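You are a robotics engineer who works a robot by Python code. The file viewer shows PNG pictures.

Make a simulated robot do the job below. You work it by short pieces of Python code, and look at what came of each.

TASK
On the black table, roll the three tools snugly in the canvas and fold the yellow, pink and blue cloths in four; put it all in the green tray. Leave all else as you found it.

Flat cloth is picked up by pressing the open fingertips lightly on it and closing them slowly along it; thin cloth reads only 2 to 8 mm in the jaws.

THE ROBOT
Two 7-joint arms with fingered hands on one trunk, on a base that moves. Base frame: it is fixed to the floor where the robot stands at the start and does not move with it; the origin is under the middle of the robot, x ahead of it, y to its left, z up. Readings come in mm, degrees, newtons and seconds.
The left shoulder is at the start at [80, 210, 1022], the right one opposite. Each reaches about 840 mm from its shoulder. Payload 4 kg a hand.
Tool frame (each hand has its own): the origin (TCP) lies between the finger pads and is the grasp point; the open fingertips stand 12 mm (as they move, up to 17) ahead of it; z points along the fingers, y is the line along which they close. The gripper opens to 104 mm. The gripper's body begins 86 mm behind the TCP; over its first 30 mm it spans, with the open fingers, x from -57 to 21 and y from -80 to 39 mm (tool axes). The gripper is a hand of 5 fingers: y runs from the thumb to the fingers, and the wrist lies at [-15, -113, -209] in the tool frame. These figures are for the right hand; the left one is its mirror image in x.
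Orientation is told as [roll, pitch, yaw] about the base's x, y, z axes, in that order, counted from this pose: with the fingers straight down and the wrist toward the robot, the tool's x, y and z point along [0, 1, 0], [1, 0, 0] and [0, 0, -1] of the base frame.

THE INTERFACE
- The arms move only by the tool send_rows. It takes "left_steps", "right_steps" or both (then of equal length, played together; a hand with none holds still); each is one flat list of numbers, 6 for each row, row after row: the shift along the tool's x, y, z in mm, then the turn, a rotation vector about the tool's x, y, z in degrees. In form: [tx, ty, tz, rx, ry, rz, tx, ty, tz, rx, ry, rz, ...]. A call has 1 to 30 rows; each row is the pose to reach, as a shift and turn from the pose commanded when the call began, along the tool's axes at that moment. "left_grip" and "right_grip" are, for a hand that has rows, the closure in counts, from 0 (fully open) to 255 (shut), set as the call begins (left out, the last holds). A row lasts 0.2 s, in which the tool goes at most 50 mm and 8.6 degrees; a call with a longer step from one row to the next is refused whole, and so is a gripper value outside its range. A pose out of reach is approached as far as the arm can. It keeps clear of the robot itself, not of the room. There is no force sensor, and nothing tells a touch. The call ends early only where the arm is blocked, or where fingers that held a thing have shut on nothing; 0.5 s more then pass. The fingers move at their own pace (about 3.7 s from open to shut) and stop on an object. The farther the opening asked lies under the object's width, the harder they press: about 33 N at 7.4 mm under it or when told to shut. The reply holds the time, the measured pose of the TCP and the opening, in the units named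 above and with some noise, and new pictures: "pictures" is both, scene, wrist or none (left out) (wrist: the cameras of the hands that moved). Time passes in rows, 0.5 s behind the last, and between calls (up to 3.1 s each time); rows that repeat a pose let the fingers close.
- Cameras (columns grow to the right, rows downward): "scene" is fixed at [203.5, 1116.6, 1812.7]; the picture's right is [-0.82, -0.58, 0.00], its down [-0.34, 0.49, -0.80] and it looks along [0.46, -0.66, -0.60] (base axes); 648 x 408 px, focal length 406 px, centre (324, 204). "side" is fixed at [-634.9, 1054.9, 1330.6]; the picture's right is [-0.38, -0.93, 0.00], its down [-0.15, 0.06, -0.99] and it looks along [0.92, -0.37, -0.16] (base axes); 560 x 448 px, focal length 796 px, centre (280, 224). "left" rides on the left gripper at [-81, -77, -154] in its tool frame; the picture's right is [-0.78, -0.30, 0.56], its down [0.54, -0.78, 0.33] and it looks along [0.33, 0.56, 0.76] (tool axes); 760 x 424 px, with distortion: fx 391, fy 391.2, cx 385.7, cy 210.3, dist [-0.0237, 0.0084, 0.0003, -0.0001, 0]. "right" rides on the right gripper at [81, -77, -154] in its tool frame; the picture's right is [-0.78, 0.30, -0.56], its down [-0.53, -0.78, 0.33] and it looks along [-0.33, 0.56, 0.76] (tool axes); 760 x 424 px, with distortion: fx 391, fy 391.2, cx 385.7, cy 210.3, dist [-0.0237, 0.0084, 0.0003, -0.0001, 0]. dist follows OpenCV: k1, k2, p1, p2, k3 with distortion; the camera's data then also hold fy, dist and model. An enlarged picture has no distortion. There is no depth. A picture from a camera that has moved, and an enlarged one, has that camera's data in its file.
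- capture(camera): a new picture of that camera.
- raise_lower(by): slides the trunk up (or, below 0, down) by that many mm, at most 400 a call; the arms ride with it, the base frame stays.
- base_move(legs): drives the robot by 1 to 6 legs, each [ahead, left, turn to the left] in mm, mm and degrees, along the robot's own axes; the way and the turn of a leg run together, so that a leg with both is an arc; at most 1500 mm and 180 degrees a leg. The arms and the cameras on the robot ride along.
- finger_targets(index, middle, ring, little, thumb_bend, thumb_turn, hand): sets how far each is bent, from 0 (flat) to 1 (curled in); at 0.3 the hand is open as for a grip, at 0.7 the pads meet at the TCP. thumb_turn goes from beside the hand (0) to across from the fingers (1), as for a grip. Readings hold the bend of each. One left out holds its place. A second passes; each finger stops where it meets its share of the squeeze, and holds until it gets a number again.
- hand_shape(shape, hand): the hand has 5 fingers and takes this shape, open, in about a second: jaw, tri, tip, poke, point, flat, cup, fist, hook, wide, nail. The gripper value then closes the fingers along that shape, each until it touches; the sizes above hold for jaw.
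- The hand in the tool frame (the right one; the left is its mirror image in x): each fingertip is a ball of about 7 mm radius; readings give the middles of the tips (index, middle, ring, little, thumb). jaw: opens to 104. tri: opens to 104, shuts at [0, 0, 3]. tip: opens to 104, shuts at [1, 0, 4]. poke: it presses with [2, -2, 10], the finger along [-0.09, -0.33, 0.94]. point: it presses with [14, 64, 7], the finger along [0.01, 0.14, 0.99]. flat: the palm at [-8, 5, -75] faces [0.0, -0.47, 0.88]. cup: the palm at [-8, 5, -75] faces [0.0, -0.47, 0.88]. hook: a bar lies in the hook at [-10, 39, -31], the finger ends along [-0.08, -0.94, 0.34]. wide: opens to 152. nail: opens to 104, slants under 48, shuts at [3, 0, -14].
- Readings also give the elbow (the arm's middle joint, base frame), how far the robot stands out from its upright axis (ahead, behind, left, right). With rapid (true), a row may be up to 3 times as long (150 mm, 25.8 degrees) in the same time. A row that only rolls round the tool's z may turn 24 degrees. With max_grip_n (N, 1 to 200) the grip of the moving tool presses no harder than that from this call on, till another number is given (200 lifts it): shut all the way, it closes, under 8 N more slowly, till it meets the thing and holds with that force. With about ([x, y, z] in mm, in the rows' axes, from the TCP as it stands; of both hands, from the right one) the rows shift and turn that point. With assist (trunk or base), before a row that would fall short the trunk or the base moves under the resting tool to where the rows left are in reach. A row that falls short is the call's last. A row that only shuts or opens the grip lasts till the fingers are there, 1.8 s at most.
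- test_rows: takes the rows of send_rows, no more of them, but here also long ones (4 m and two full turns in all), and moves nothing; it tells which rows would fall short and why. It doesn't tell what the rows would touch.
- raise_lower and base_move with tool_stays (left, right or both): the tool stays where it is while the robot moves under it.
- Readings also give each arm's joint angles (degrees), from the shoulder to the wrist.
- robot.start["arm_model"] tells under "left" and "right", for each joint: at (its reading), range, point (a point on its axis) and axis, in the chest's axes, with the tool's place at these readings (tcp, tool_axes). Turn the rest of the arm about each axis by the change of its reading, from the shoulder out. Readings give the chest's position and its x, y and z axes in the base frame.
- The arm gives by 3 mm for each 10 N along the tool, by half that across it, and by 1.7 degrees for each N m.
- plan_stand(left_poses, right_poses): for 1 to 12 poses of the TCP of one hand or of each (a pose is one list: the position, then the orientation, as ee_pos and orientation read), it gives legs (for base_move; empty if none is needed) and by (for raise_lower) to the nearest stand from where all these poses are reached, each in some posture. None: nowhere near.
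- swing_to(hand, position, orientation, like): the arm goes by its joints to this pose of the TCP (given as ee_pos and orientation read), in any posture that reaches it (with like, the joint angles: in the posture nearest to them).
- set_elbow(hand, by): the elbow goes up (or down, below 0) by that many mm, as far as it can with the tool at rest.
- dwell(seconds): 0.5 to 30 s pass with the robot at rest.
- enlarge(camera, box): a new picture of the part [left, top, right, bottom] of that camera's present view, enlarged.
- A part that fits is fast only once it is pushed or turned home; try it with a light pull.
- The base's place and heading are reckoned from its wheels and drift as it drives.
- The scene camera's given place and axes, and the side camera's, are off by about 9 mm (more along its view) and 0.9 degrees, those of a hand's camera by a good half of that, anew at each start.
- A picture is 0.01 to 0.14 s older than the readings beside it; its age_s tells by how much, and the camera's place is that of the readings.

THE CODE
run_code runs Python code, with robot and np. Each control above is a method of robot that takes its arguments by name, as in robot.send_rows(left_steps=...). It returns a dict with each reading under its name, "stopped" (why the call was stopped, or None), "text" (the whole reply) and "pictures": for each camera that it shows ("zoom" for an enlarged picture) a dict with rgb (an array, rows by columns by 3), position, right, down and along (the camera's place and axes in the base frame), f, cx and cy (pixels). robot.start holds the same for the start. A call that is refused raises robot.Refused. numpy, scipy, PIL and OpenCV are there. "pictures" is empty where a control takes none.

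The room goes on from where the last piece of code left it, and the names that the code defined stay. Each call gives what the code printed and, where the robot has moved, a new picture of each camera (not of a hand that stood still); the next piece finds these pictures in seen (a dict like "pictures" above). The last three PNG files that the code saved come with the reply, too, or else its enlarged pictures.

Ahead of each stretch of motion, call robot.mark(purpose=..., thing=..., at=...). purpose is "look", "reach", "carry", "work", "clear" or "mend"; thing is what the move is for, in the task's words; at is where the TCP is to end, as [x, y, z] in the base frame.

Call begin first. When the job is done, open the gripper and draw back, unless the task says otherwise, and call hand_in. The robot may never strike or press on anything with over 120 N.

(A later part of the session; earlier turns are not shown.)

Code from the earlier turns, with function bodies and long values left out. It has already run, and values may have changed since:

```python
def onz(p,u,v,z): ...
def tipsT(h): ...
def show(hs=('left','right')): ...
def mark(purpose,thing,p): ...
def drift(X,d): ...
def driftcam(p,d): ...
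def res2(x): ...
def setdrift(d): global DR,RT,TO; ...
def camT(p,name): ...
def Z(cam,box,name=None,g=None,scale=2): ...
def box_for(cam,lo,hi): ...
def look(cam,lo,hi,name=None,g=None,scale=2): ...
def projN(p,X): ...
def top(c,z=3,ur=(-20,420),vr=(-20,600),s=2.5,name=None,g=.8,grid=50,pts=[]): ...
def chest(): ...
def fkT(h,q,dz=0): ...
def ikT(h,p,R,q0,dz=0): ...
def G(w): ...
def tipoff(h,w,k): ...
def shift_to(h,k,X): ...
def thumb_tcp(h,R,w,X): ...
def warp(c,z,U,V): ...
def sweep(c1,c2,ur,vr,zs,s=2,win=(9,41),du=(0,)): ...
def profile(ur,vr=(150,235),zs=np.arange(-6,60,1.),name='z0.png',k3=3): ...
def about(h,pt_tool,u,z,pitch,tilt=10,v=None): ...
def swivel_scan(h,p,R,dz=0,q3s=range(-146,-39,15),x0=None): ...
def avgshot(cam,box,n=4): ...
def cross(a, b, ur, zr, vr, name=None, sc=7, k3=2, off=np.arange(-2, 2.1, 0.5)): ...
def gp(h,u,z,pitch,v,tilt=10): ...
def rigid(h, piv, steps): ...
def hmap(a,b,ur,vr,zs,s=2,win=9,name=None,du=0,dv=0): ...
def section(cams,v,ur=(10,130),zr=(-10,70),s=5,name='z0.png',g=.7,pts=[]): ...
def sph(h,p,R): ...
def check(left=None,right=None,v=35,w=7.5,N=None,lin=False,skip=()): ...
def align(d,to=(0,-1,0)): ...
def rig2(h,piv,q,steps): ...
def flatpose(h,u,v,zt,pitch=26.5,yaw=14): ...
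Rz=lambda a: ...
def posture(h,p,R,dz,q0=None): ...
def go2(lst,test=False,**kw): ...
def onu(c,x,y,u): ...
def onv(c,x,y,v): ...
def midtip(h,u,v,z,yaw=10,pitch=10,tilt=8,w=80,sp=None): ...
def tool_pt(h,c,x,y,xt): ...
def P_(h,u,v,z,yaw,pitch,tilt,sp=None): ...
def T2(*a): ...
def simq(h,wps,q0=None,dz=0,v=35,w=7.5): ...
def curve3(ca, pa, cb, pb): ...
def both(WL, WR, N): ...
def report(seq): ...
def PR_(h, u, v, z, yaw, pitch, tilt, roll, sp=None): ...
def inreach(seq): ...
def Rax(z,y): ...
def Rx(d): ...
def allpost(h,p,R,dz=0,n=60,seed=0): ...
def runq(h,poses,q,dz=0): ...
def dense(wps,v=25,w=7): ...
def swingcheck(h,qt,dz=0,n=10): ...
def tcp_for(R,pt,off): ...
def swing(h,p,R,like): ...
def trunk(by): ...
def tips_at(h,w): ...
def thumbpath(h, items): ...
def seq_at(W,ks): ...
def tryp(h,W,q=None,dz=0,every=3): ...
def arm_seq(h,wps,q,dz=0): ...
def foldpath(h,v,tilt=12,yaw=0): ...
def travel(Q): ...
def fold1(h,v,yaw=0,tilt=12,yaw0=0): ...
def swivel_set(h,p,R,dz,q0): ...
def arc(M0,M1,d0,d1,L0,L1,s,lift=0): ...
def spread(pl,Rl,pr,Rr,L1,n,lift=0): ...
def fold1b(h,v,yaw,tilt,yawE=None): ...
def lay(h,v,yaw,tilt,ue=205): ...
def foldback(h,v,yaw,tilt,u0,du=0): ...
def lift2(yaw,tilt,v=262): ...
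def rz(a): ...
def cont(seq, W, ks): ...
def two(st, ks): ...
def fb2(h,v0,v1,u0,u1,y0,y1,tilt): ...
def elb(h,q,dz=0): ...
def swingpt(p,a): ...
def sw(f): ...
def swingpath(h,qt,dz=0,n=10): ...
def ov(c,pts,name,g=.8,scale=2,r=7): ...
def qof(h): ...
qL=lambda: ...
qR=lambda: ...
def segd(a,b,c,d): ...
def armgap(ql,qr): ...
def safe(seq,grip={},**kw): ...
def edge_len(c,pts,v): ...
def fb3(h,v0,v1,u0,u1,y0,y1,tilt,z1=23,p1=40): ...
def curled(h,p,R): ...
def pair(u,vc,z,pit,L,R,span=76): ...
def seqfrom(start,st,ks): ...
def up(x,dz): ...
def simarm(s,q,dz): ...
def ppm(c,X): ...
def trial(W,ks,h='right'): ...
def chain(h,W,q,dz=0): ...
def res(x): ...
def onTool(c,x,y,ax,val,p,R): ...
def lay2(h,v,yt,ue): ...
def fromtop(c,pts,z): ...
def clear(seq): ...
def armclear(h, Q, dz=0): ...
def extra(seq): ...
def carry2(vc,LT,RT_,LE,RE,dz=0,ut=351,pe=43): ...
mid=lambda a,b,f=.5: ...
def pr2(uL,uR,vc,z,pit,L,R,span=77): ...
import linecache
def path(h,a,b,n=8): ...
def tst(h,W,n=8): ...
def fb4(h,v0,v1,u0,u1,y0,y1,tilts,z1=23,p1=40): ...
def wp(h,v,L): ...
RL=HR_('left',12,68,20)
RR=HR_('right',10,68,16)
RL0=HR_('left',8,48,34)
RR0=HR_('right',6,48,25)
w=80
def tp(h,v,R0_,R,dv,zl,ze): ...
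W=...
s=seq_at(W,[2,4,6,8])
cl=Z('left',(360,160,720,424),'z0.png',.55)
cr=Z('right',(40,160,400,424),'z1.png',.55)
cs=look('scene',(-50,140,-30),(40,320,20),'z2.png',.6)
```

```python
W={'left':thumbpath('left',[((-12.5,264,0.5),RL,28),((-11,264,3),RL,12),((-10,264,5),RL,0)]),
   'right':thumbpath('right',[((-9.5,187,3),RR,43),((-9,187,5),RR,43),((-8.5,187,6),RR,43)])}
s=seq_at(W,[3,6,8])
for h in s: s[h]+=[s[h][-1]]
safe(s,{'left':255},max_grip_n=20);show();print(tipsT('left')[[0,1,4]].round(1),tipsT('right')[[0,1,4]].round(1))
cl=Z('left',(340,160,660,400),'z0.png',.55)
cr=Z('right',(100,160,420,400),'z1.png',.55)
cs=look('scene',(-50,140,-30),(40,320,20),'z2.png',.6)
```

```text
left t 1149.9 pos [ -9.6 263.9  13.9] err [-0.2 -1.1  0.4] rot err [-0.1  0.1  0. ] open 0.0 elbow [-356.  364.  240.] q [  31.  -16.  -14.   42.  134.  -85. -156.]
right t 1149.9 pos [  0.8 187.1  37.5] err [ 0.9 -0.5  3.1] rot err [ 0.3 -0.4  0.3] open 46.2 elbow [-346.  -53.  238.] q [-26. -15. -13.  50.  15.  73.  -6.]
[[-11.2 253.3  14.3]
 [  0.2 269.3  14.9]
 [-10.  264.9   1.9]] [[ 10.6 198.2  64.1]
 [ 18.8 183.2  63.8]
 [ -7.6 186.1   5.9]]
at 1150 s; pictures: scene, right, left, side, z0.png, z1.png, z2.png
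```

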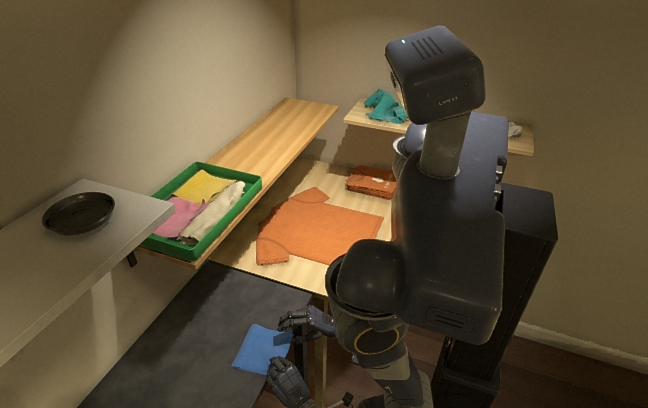

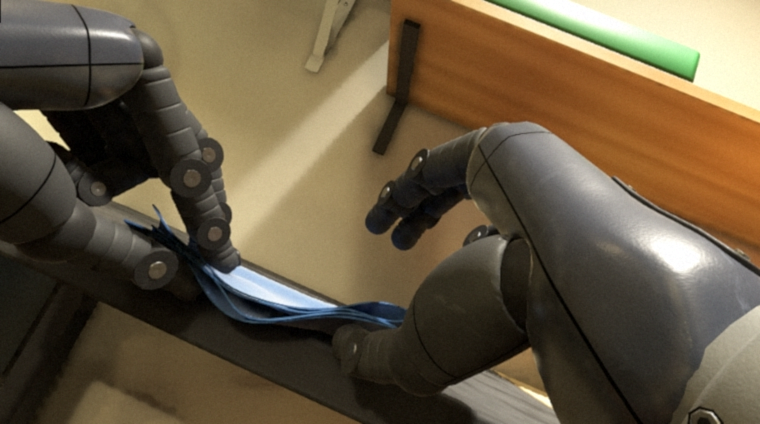

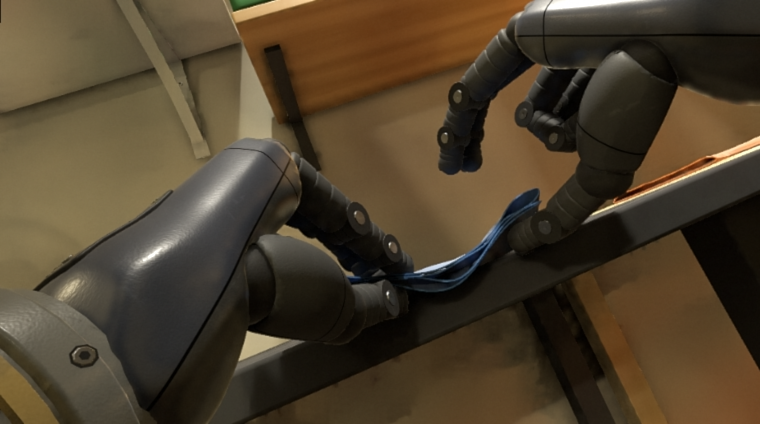

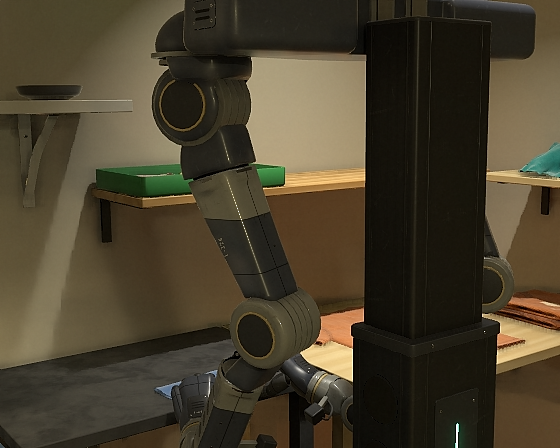

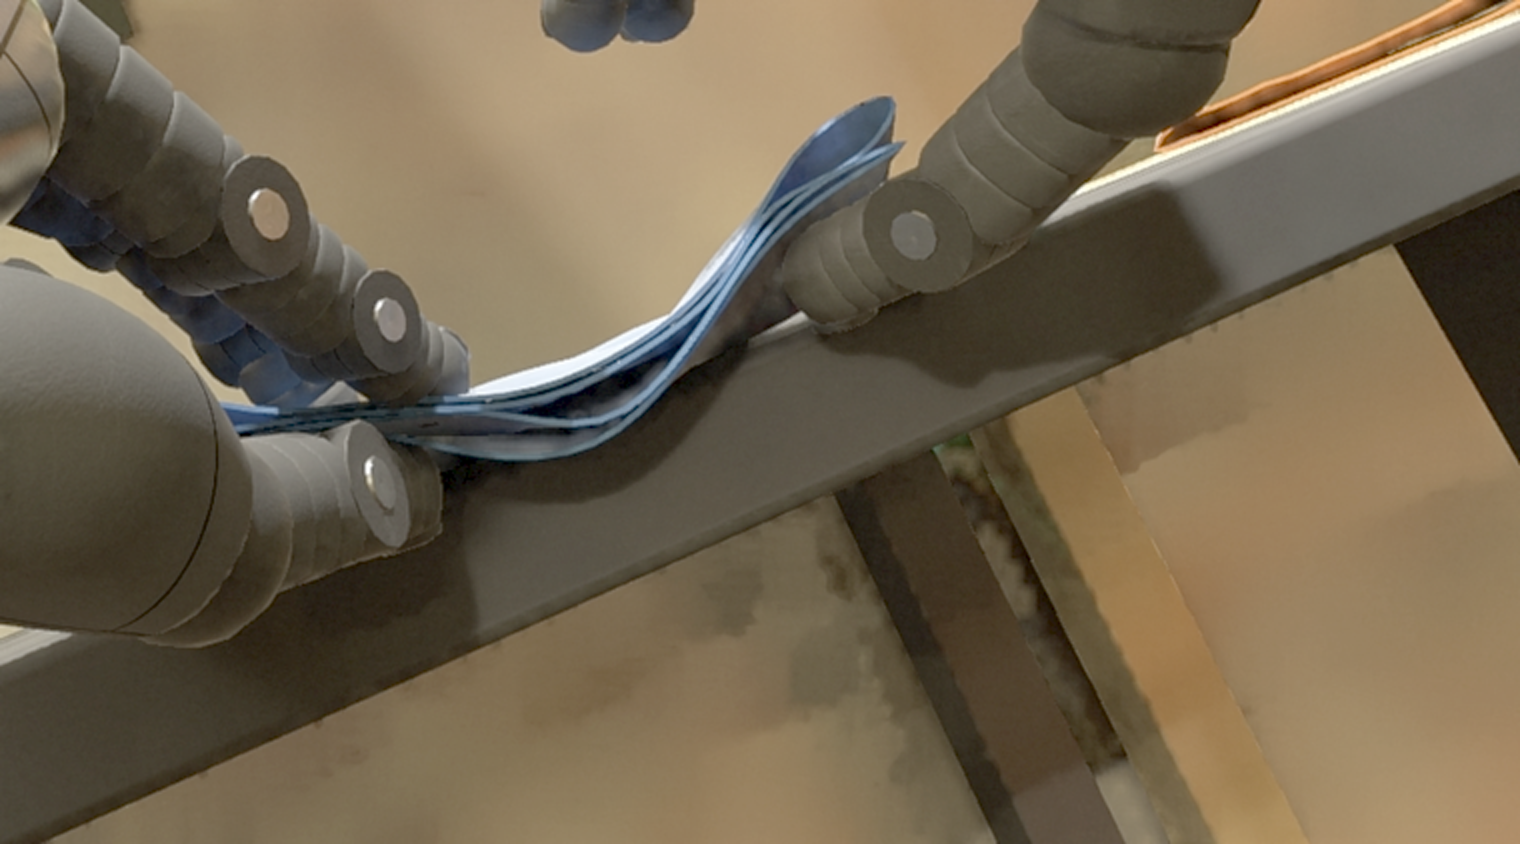

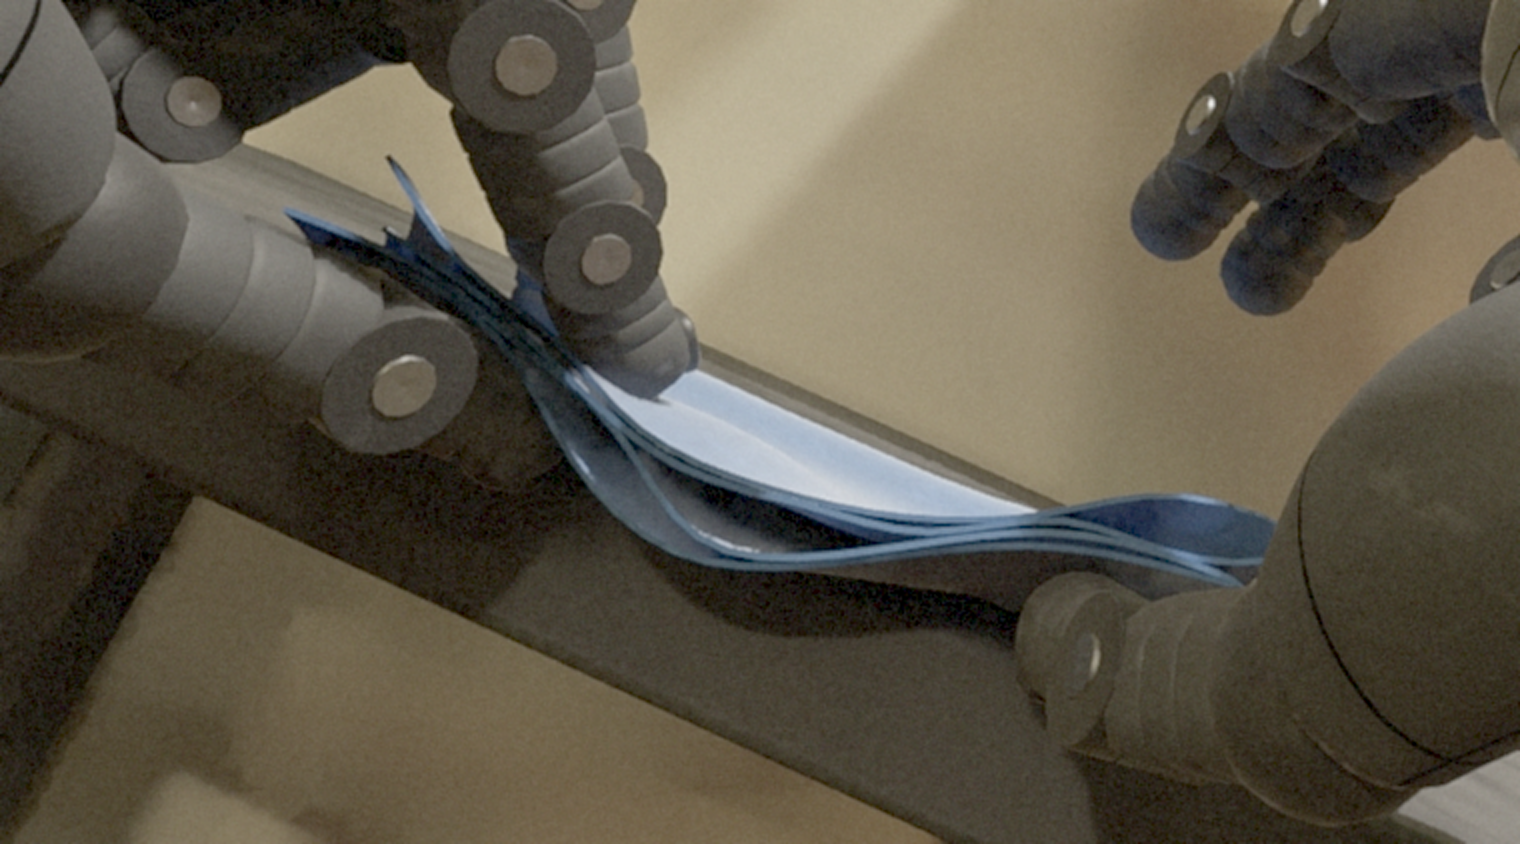

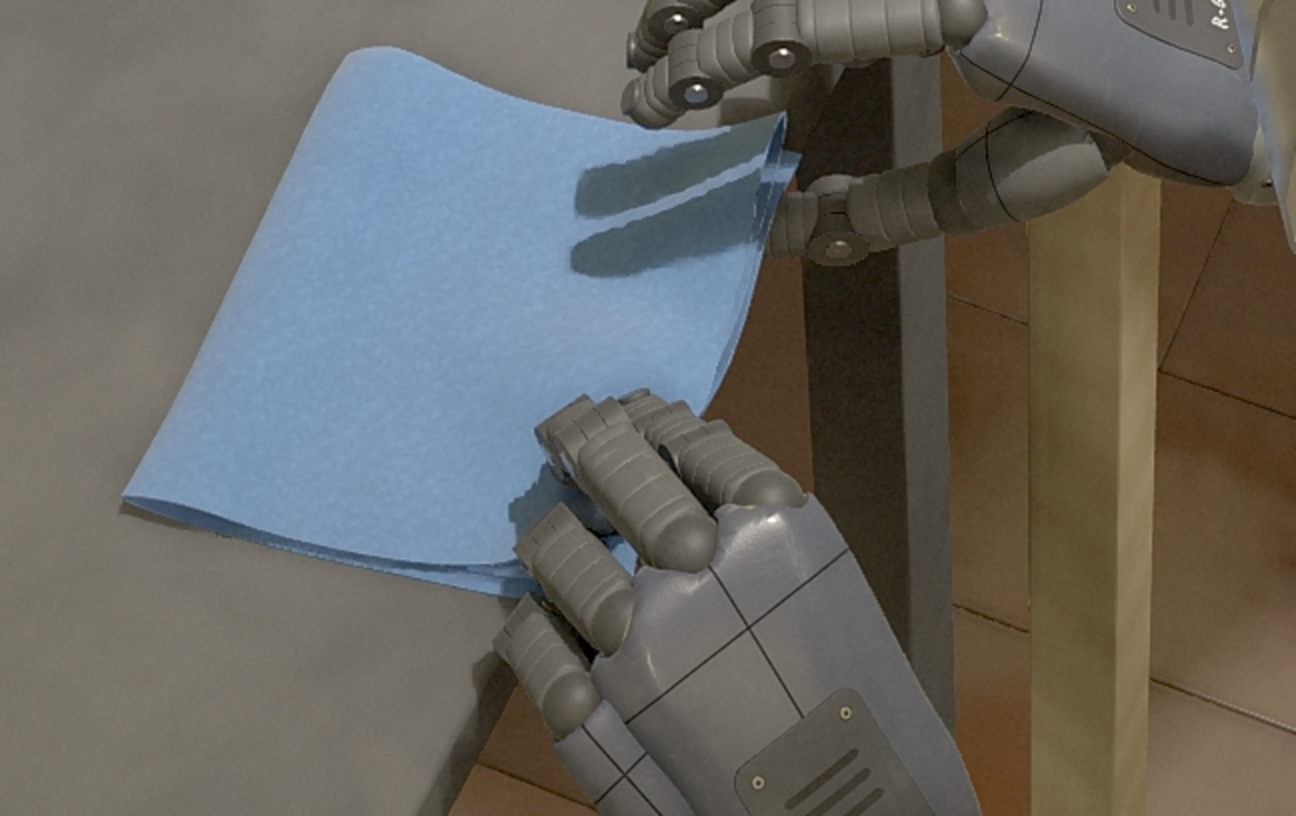

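```python
W={'right':thumbpath('right',[((-6,187,11),RR,42),((-1.5,187,11.5),RR,32),((0,187,11.5),RR,14),((0.5,187,11.5),RR,0)])}
s=seq_at(W,[1,3,6,9]);s['right']+=[s['right'][-1]]
safe(s,{'right':255},max_grip_n=20);show();print(tipsT('left')[[0,1,4]].round(1),tipsT('right')[[0,1,4]].round(1))
cl=Z('left',(340,160,660,400),'z0.png',.55)
cr=Z('right',(100,160,420,400),'z1.png',.55)
cs=look('scene',(-50,140,-30),(100,320,20),'z2.png',.6)
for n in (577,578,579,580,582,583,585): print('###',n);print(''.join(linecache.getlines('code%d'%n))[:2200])
```

```text
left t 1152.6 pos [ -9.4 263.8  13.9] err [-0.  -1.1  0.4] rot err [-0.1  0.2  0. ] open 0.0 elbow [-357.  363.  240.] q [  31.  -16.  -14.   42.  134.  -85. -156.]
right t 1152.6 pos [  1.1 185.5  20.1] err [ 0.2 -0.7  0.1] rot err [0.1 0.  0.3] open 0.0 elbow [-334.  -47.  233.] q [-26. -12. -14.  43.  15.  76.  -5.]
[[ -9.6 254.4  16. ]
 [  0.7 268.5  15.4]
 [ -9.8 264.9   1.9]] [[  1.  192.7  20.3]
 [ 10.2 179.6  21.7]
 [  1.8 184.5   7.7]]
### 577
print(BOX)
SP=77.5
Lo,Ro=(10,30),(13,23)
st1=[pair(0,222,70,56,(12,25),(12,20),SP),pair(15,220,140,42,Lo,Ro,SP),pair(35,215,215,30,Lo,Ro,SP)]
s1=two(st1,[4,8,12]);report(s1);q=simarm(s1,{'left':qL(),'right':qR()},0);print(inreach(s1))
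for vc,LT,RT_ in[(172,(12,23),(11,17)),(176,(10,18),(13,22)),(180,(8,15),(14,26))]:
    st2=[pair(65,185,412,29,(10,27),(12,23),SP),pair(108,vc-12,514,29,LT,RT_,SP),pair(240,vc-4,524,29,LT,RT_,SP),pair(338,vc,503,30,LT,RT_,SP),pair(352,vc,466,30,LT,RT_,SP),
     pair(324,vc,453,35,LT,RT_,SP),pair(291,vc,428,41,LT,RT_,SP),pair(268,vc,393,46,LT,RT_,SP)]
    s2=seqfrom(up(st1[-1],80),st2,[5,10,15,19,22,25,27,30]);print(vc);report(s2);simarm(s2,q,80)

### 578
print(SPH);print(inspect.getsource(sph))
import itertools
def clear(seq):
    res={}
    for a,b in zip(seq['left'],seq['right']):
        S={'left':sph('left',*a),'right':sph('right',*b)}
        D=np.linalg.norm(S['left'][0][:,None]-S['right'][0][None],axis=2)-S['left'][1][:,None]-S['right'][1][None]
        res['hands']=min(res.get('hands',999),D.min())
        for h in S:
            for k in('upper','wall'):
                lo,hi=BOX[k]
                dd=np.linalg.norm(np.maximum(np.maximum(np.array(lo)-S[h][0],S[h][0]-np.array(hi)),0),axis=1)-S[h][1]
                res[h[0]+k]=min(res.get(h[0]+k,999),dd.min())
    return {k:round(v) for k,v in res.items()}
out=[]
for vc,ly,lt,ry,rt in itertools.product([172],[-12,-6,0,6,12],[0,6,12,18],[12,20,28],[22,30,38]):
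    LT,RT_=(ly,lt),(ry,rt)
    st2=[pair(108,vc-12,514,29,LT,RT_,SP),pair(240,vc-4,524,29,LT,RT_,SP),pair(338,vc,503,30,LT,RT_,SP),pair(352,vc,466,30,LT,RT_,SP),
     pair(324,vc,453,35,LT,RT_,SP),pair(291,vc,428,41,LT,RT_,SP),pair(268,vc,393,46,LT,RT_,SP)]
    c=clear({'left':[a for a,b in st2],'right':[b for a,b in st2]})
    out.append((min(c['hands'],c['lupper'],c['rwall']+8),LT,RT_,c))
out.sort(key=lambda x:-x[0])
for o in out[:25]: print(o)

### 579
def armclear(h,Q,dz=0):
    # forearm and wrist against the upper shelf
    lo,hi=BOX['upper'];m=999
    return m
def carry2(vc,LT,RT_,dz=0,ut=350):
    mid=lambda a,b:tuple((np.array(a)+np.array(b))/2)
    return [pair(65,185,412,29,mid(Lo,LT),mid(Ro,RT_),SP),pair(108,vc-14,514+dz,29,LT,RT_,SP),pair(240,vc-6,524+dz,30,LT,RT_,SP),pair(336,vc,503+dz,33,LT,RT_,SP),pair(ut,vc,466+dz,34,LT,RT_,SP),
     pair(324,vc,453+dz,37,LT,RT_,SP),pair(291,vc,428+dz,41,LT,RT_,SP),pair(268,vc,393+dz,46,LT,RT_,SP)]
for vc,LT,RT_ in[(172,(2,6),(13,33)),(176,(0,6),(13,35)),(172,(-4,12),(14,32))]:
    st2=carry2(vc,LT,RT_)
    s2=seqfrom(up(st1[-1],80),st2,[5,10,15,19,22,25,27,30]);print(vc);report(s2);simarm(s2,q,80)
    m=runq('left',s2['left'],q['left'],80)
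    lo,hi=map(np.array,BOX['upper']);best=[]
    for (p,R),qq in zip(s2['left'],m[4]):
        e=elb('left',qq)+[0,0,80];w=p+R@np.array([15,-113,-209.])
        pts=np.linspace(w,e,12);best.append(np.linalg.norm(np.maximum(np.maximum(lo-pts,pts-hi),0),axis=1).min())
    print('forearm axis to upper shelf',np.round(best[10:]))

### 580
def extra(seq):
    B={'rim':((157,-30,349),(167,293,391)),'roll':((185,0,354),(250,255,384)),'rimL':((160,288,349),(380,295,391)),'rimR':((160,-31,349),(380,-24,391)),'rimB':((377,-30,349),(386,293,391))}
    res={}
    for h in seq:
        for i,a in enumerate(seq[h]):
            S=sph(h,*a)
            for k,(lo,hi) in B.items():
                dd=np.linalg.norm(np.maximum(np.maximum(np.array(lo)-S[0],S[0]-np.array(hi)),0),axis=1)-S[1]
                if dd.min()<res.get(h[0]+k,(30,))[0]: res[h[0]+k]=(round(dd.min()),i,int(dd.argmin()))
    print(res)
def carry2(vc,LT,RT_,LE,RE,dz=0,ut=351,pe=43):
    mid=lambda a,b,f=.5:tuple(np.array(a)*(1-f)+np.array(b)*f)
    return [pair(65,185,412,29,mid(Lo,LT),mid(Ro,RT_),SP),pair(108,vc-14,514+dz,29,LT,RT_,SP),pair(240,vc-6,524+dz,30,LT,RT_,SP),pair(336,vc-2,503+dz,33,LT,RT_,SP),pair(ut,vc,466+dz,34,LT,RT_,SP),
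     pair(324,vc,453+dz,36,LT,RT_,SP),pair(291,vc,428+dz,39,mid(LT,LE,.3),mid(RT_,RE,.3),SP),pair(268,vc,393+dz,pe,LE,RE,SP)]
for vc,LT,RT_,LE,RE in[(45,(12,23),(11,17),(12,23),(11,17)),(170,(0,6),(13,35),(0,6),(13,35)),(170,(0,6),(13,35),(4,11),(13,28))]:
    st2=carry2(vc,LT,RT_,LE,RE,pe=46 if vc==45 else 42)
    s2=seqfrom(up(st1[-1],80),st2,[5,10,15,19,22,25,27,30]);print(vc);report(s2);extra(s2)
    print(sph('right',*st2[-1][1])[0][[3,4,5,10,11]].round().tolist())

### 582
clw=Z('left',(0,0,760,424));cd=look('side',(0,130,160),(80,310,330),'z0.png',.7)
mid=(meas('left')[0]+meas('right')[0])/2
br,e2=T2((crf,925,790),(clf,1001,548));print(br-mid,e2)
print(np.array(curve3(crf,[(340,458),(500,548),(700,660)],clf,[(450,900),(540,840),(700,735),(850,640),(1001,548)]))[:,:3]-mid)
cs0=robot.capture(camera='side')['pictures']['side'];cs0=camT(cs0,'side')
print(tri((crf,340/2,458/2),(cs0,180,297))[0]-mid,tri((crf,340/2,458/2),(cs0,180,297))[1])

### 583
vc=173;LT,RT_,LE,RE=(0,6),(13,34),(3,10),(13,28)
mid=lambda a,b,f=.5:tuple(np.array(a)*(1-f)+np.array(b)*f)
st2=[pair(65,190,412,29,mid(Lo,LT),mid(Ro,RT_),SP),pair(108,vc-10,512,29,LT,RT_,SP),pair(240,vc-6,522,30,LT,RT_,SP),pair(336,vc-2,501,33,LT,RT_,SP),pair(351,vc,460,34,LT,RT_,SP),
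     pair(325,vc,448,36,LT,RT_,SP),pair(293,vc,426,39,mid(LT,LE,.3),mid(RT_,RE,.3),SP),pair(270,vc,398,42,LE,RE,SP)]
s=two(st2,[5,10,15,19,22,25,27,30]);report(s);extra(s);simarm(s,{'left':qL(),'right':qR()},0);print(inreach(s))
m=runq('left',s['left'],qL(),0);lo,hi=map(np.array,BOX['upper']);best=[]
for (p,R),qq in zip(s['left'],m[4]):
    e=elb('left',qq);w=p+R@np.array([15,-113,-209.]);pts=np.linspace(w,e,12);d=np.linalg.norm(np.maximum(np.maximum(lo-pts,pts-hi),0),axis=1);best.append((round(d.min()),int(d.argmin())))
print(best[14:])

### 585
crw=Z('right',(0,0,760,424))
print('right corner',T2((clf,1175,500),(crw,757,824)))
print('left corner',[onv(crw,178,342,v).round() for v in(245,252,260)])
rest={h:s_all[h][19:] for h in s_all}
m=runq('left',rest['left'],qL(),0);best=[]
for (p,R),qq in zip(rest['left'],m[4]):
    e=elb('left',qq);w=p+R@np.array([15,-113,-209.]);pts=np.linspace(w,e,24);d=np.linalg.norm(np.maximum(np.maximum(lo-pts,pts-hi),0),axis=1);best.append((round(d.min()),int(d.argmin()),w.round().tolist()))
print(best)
at 1153 s; pictures: scene, right, side, z0.png, z1.png, z2.png
```

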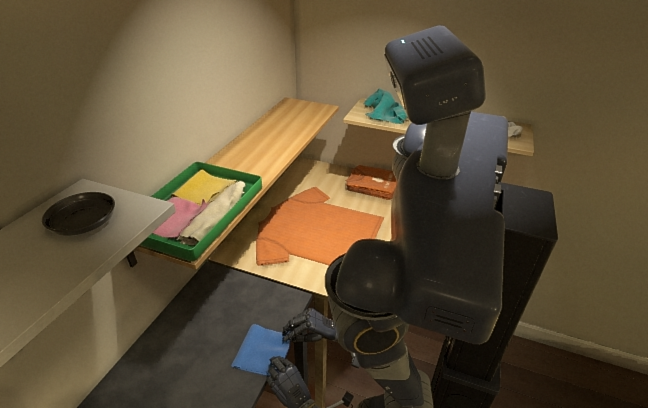

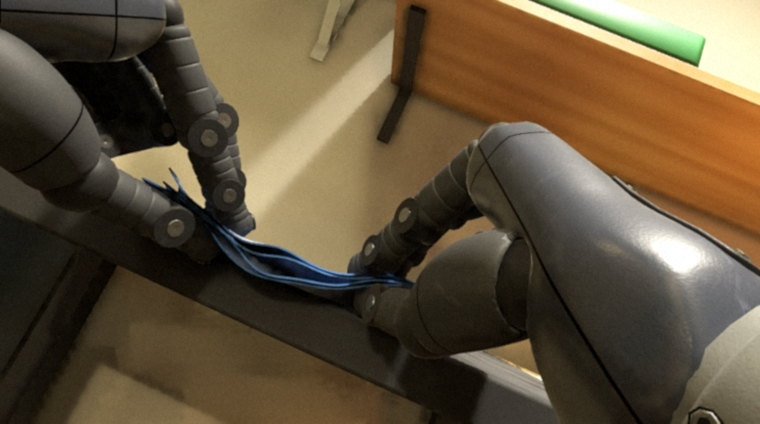

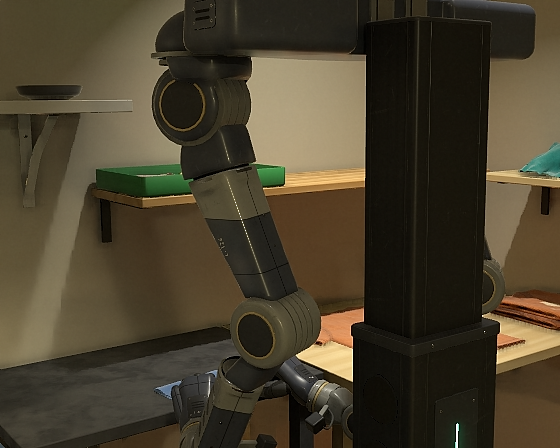

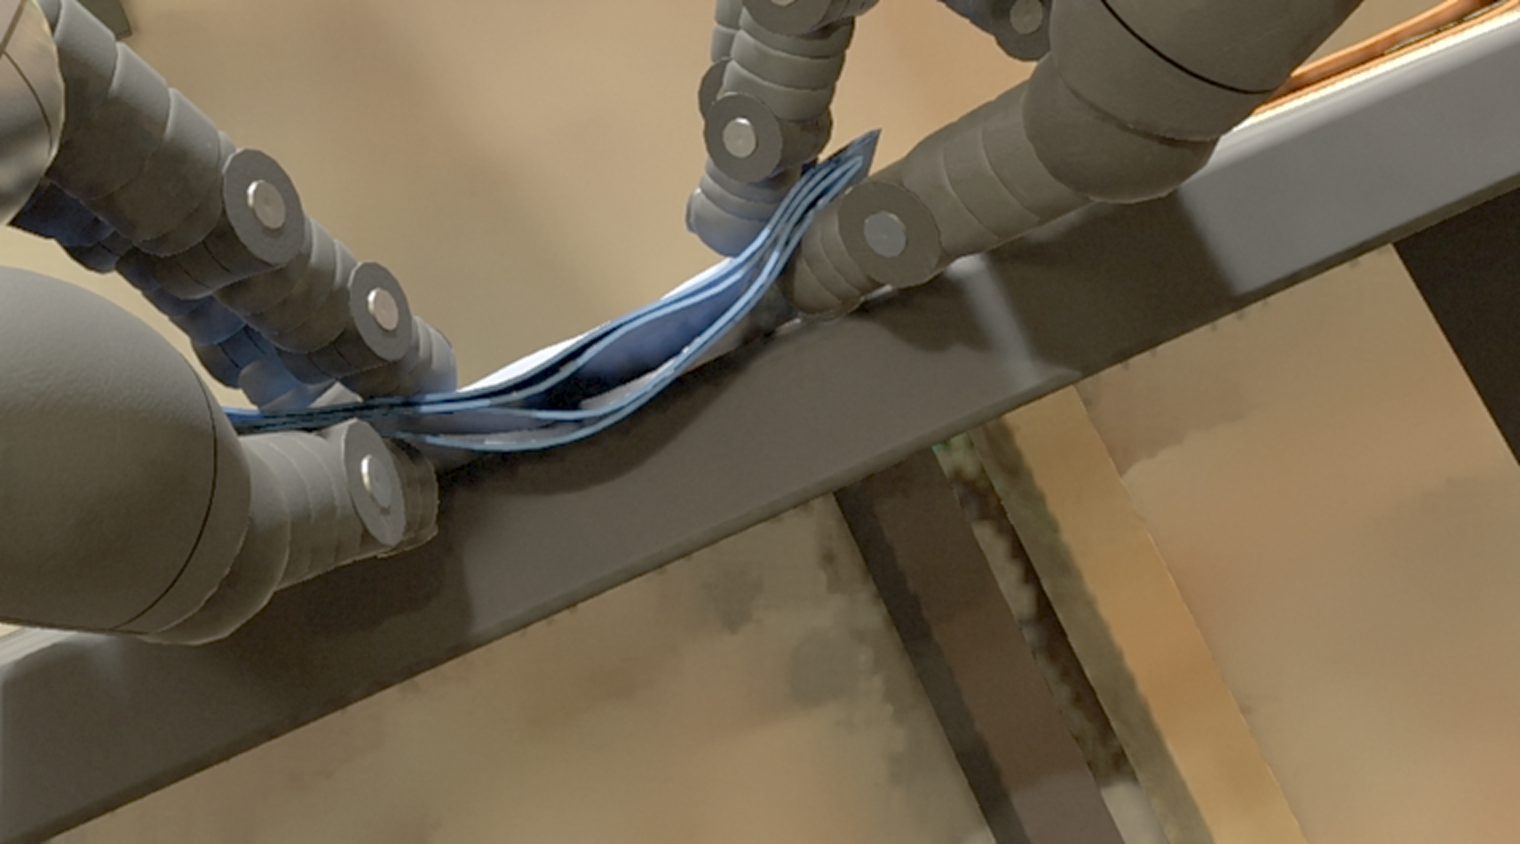

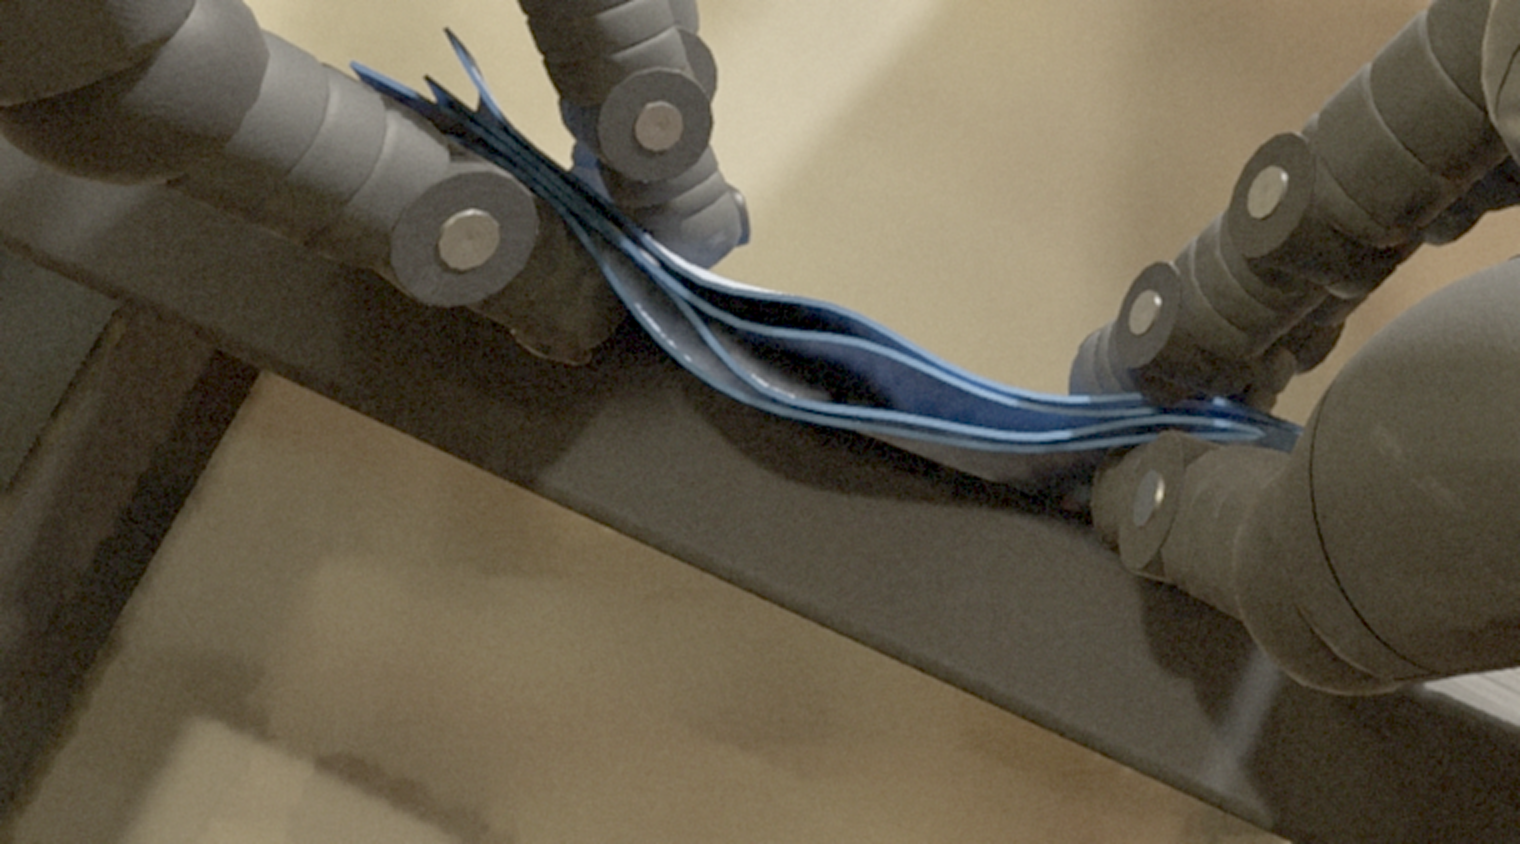

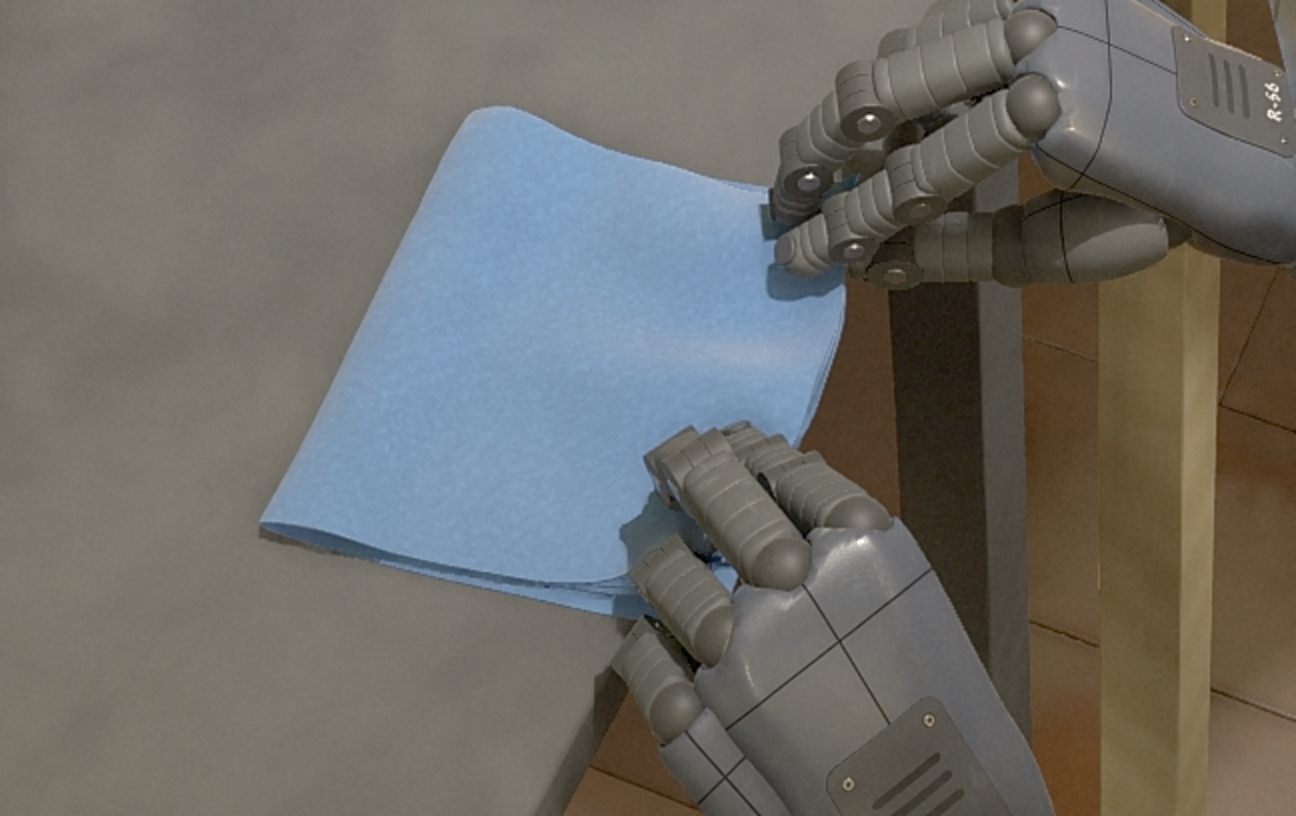

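```python
cs=look('scene',(150,-40,349),(400,300,391),'z0.png',0.8); top(cs,368,(140,410),(-60,320),3,'z2.png',grid=20)
cd=look('side',(150,-40,349),(400,300,410),'z1.png',0.8)
```

```text
at 1153 s; pictures: z0.png, z2.png, z1.png
```

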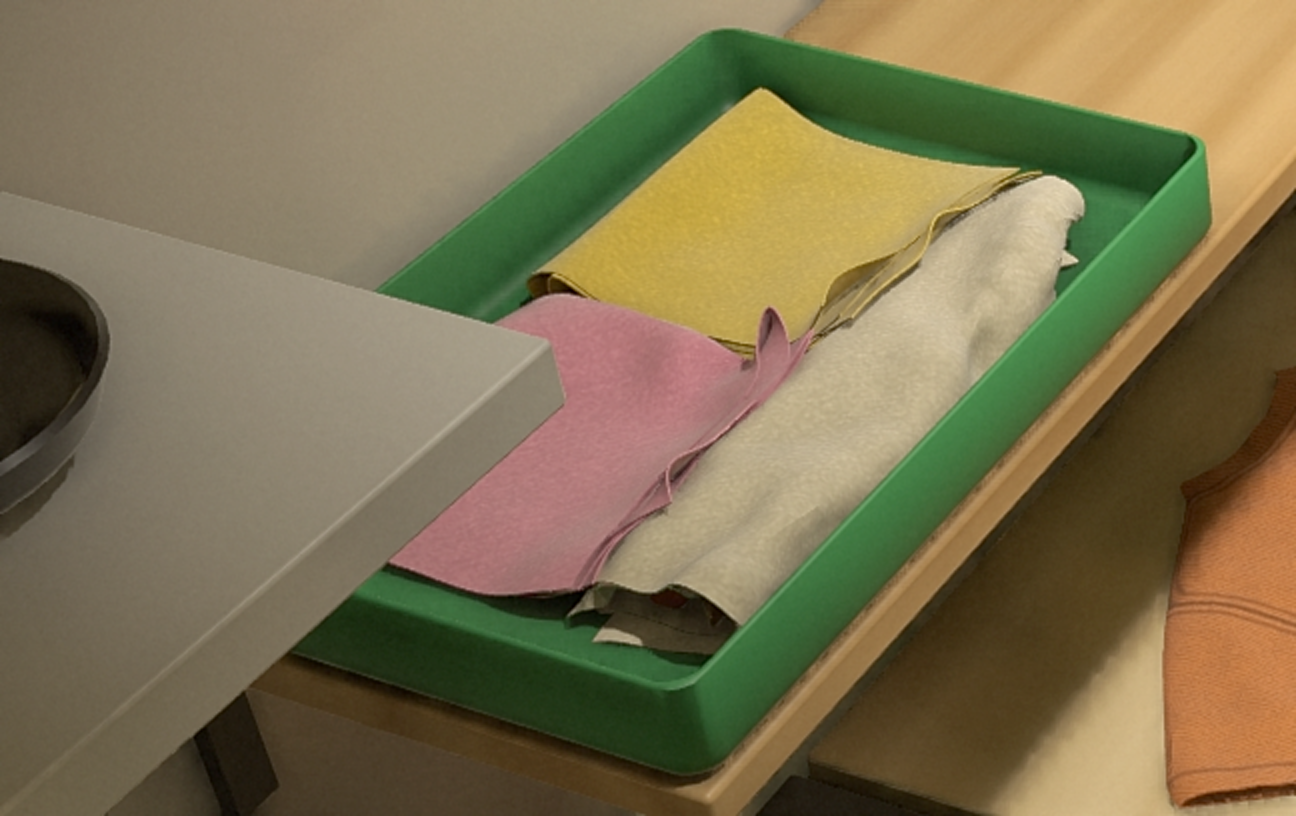

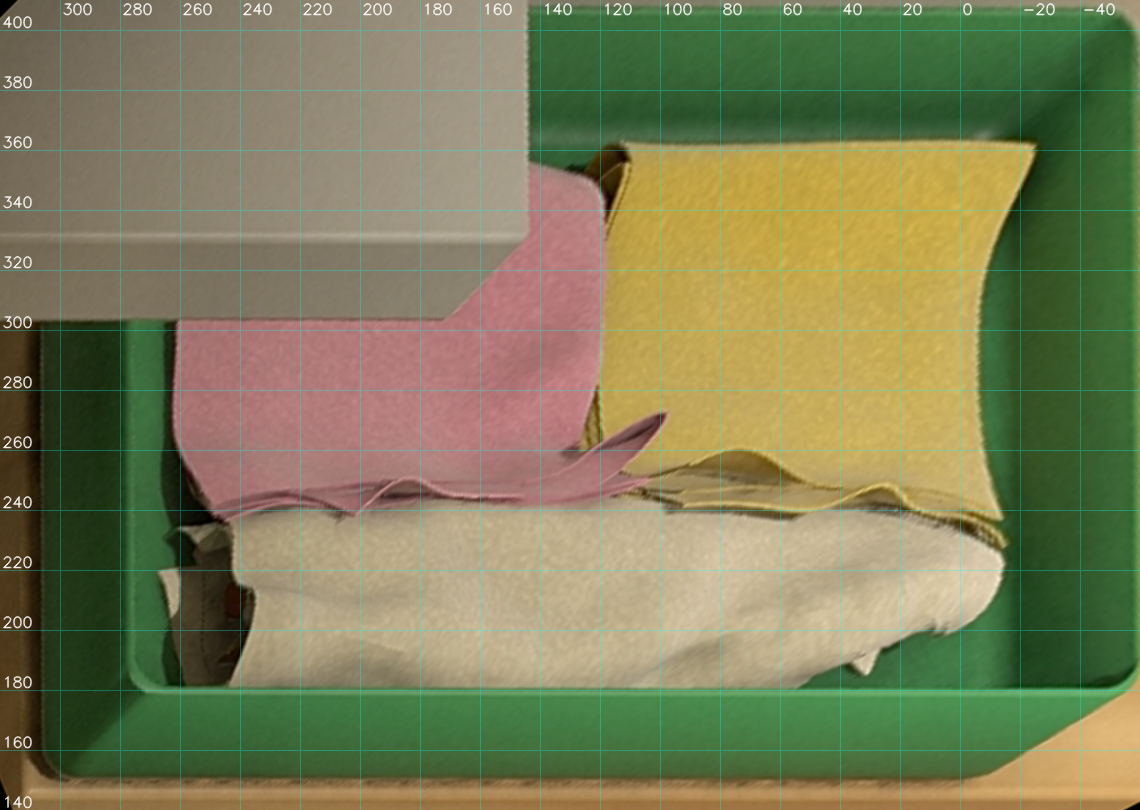

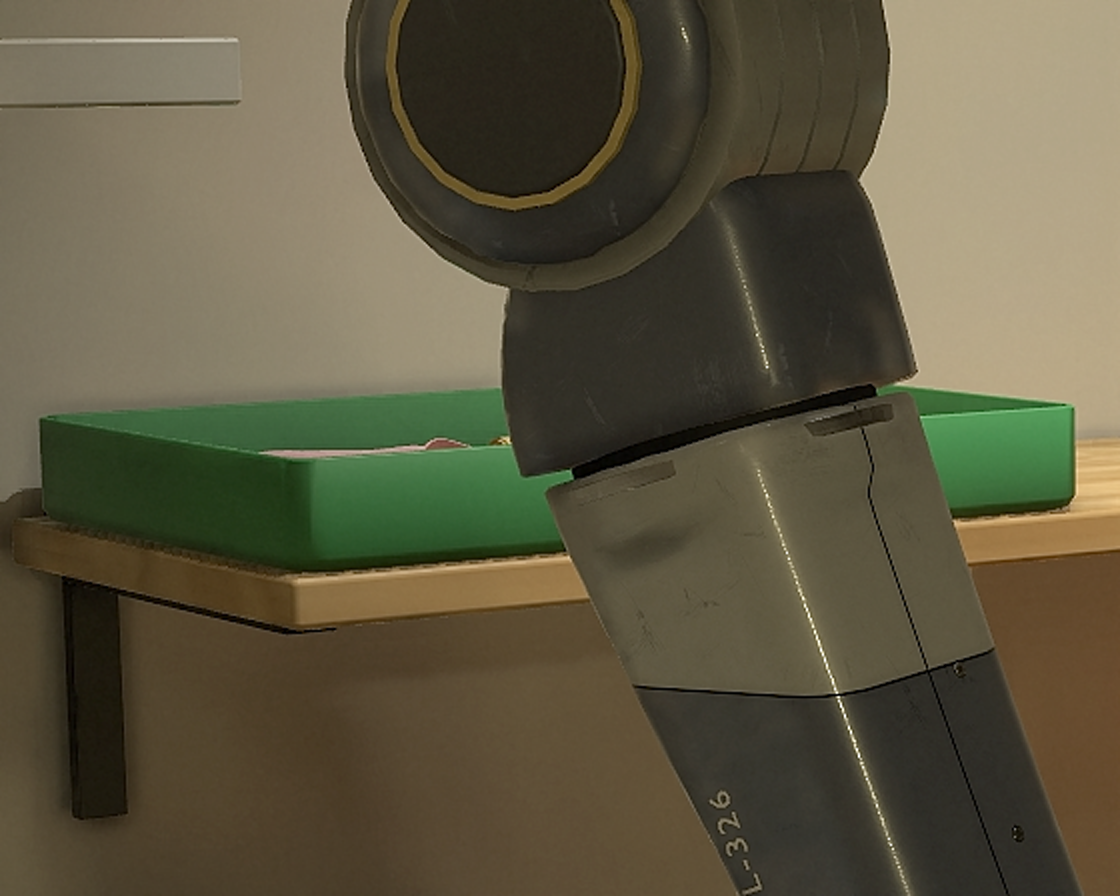

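```python
SP=79;Lo,Ro=(10,30),(13,23);vc=42;LT,RT_=(12,23),(11,17)
st1=[pr2(-2,4,225,74,56,(12,25),(12,20),SP),pair(15,222,148,42,Lo,Ro,SP),pair(35,215,228,30,Lo,Ro,SP)]
s1=two(st1,[4,8,12]);report(s1);q=simarm(s1,{'left':qL(),'right':qR()},0);print(inreach(s1))
st2=[pair(62,190,425,29,(11,29),(12,23),SP),pair(104,125,530,29,(12,28),(10,22),SP),pair(238,66,539,29,LT,RT_,SP),pair(336,vc,528,30,LT,RT_,SP),pair(349,vc,498,30,LT,RT_,SP),
     pair(320,vc,484,35,LT,RT_,SP),pair(282,vc,455,41,LT,RT_,SP),pair(255,vc,409,46,LT,RT_,SP)]
s2=seqfrom(up(st1[-1],80),st2,[5,10,15,19,22,25,27,30]);report(s2);extra(s2);simarm(s2,q,80)
P=sph('left',*st2[-1][0]);print('to pink corner',(np.linalg.norm(P[0]-[255,118,388],axis=1)-P[1]).round())
print(np.linalg.norm(np.diff([p for p,R in s2['left']],axis=0),axis=1).round())
```

```text
rows 12 span 79 79 {'hands': (53, 0, (0, 0)), 'ltable': (36, 0, 8), 'rtable': (41, 0, 8)}
   left (22, np.float64(0.0), 84, 14) [ 14. -28. -12. 124.  52. -46. -35.] [-421.  377.  267.]
   right (21, np.float64(0.0), 221, 10) [-35. -27.  11. 126.  16. -30.  10.] [-391.  -94.  263.]
True
rows 30 span 79 79 {'hands': (45, 14, (0, 0)), 'lwall': (19, 21, 8), 'rwall': (22, 21, 9), 'ltray': (1, 29, 11), 'rtray': (2, 29, 11), 'lshelf': (40, 29, 11), 'rshelf': (41, 29, 11)}
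{'lroll': (5, 29, 11), 'lrim': (13, 29, 10), 'rroll': (11, 29, 11), 'rrimR': (2, 29, 11), 'rrim': (13, 29, 10)}
   left (11, np.float64(0.0), 119, 9) [-12.  28. -26.  86.  -7. -27.  34.] [-142.  395.  330.]
   right (7, np.float64(0.0), 223, 10) [ -8.  21.  33.  98.  54. -60. -45.] [-174.   16.  317.]
to pink corner [174. 208. 168. 177. 114.  76.  62.  42.  33.  48.  57.  32.  35.]
[25. 25. 25. 24. 27. 30. 30. 26. 20. 22. 29. 33. 33. 30. 30. 31. 26. 15. 11. 13. 10.  7. 12. 14. 23. 25. 19. 18. 17.]
at 1153 s; pictures: scene, side
```

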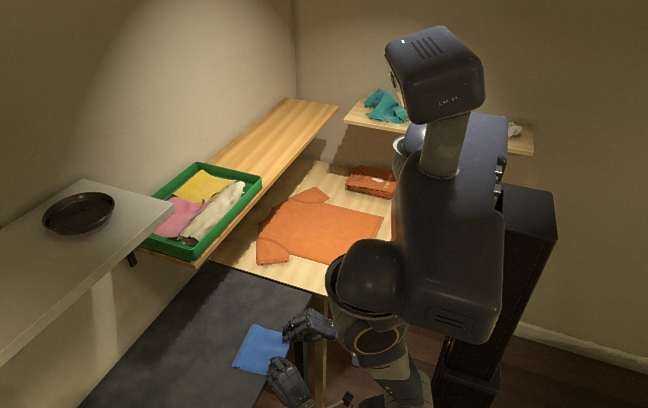

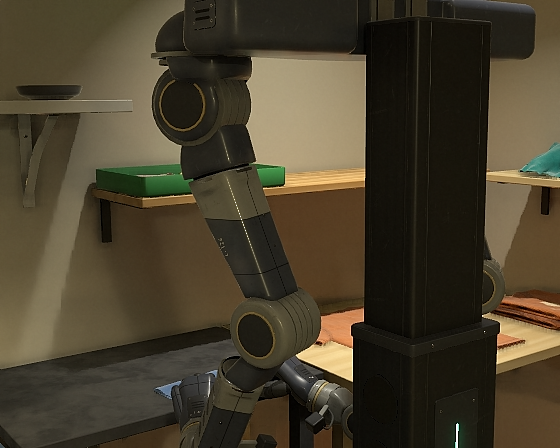

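```python
import inspect
show(['left','right'])
print(SP, vc, LT, RT_)
for L,R in st1: print(np.round(L[0],1), np.round(R[0],1))
for L,R in st2: print(np.round(L[0],1), np.round(R[0],1))
```

```text
left t 1152.6 pos [ -9.4 263.8  13.9] err [-0.  -1.1  0.4] rot err [-0.1  0.2  0. ] open 0.0 elbow [-357.  363.  240.] q [  31.  -16.  -14.   42.  134.  -85. -156.]
right t 1152.6 pos [  1.1 185.5  20.1] err [ 0.2 -0.7  0.1] rot err [0.1 0.  0.3] open 0.0 elbow [-334.  -47.  233.] q [-26. -12. -14.  43.  15.  76.  -5.]
79 42 (12, 23) (11, 17)
[ -2.  264.5  74. ] [  4.  185.5  74. ]
[ 15.  261.5 148. ] [ 15.  182.5 148. ]
[ 35.  254.5 228. ] [ 35.  175.5 228. ]
[ 62.  229.5 425. ] [ 62.  150.5 425. ]
[104.  164.5 530. ] [104.   85.5 530. ]
[238.  105.5 539. ] [238.   26.5 539. ]
[336.   81.5 528. ] [336.    2.5 528. ]
[349.   81.5 498. ] [349.    2.5 498. ]
[320.   81.5 484. ] [320.    2.5 484. ]
[282.   81.5 455. ] [282.    2.5 455. ]
[255.   81.5 409. ] [255.    2.5 409. ]
at 1153 s; pictures: none, as the robot has not moved
```

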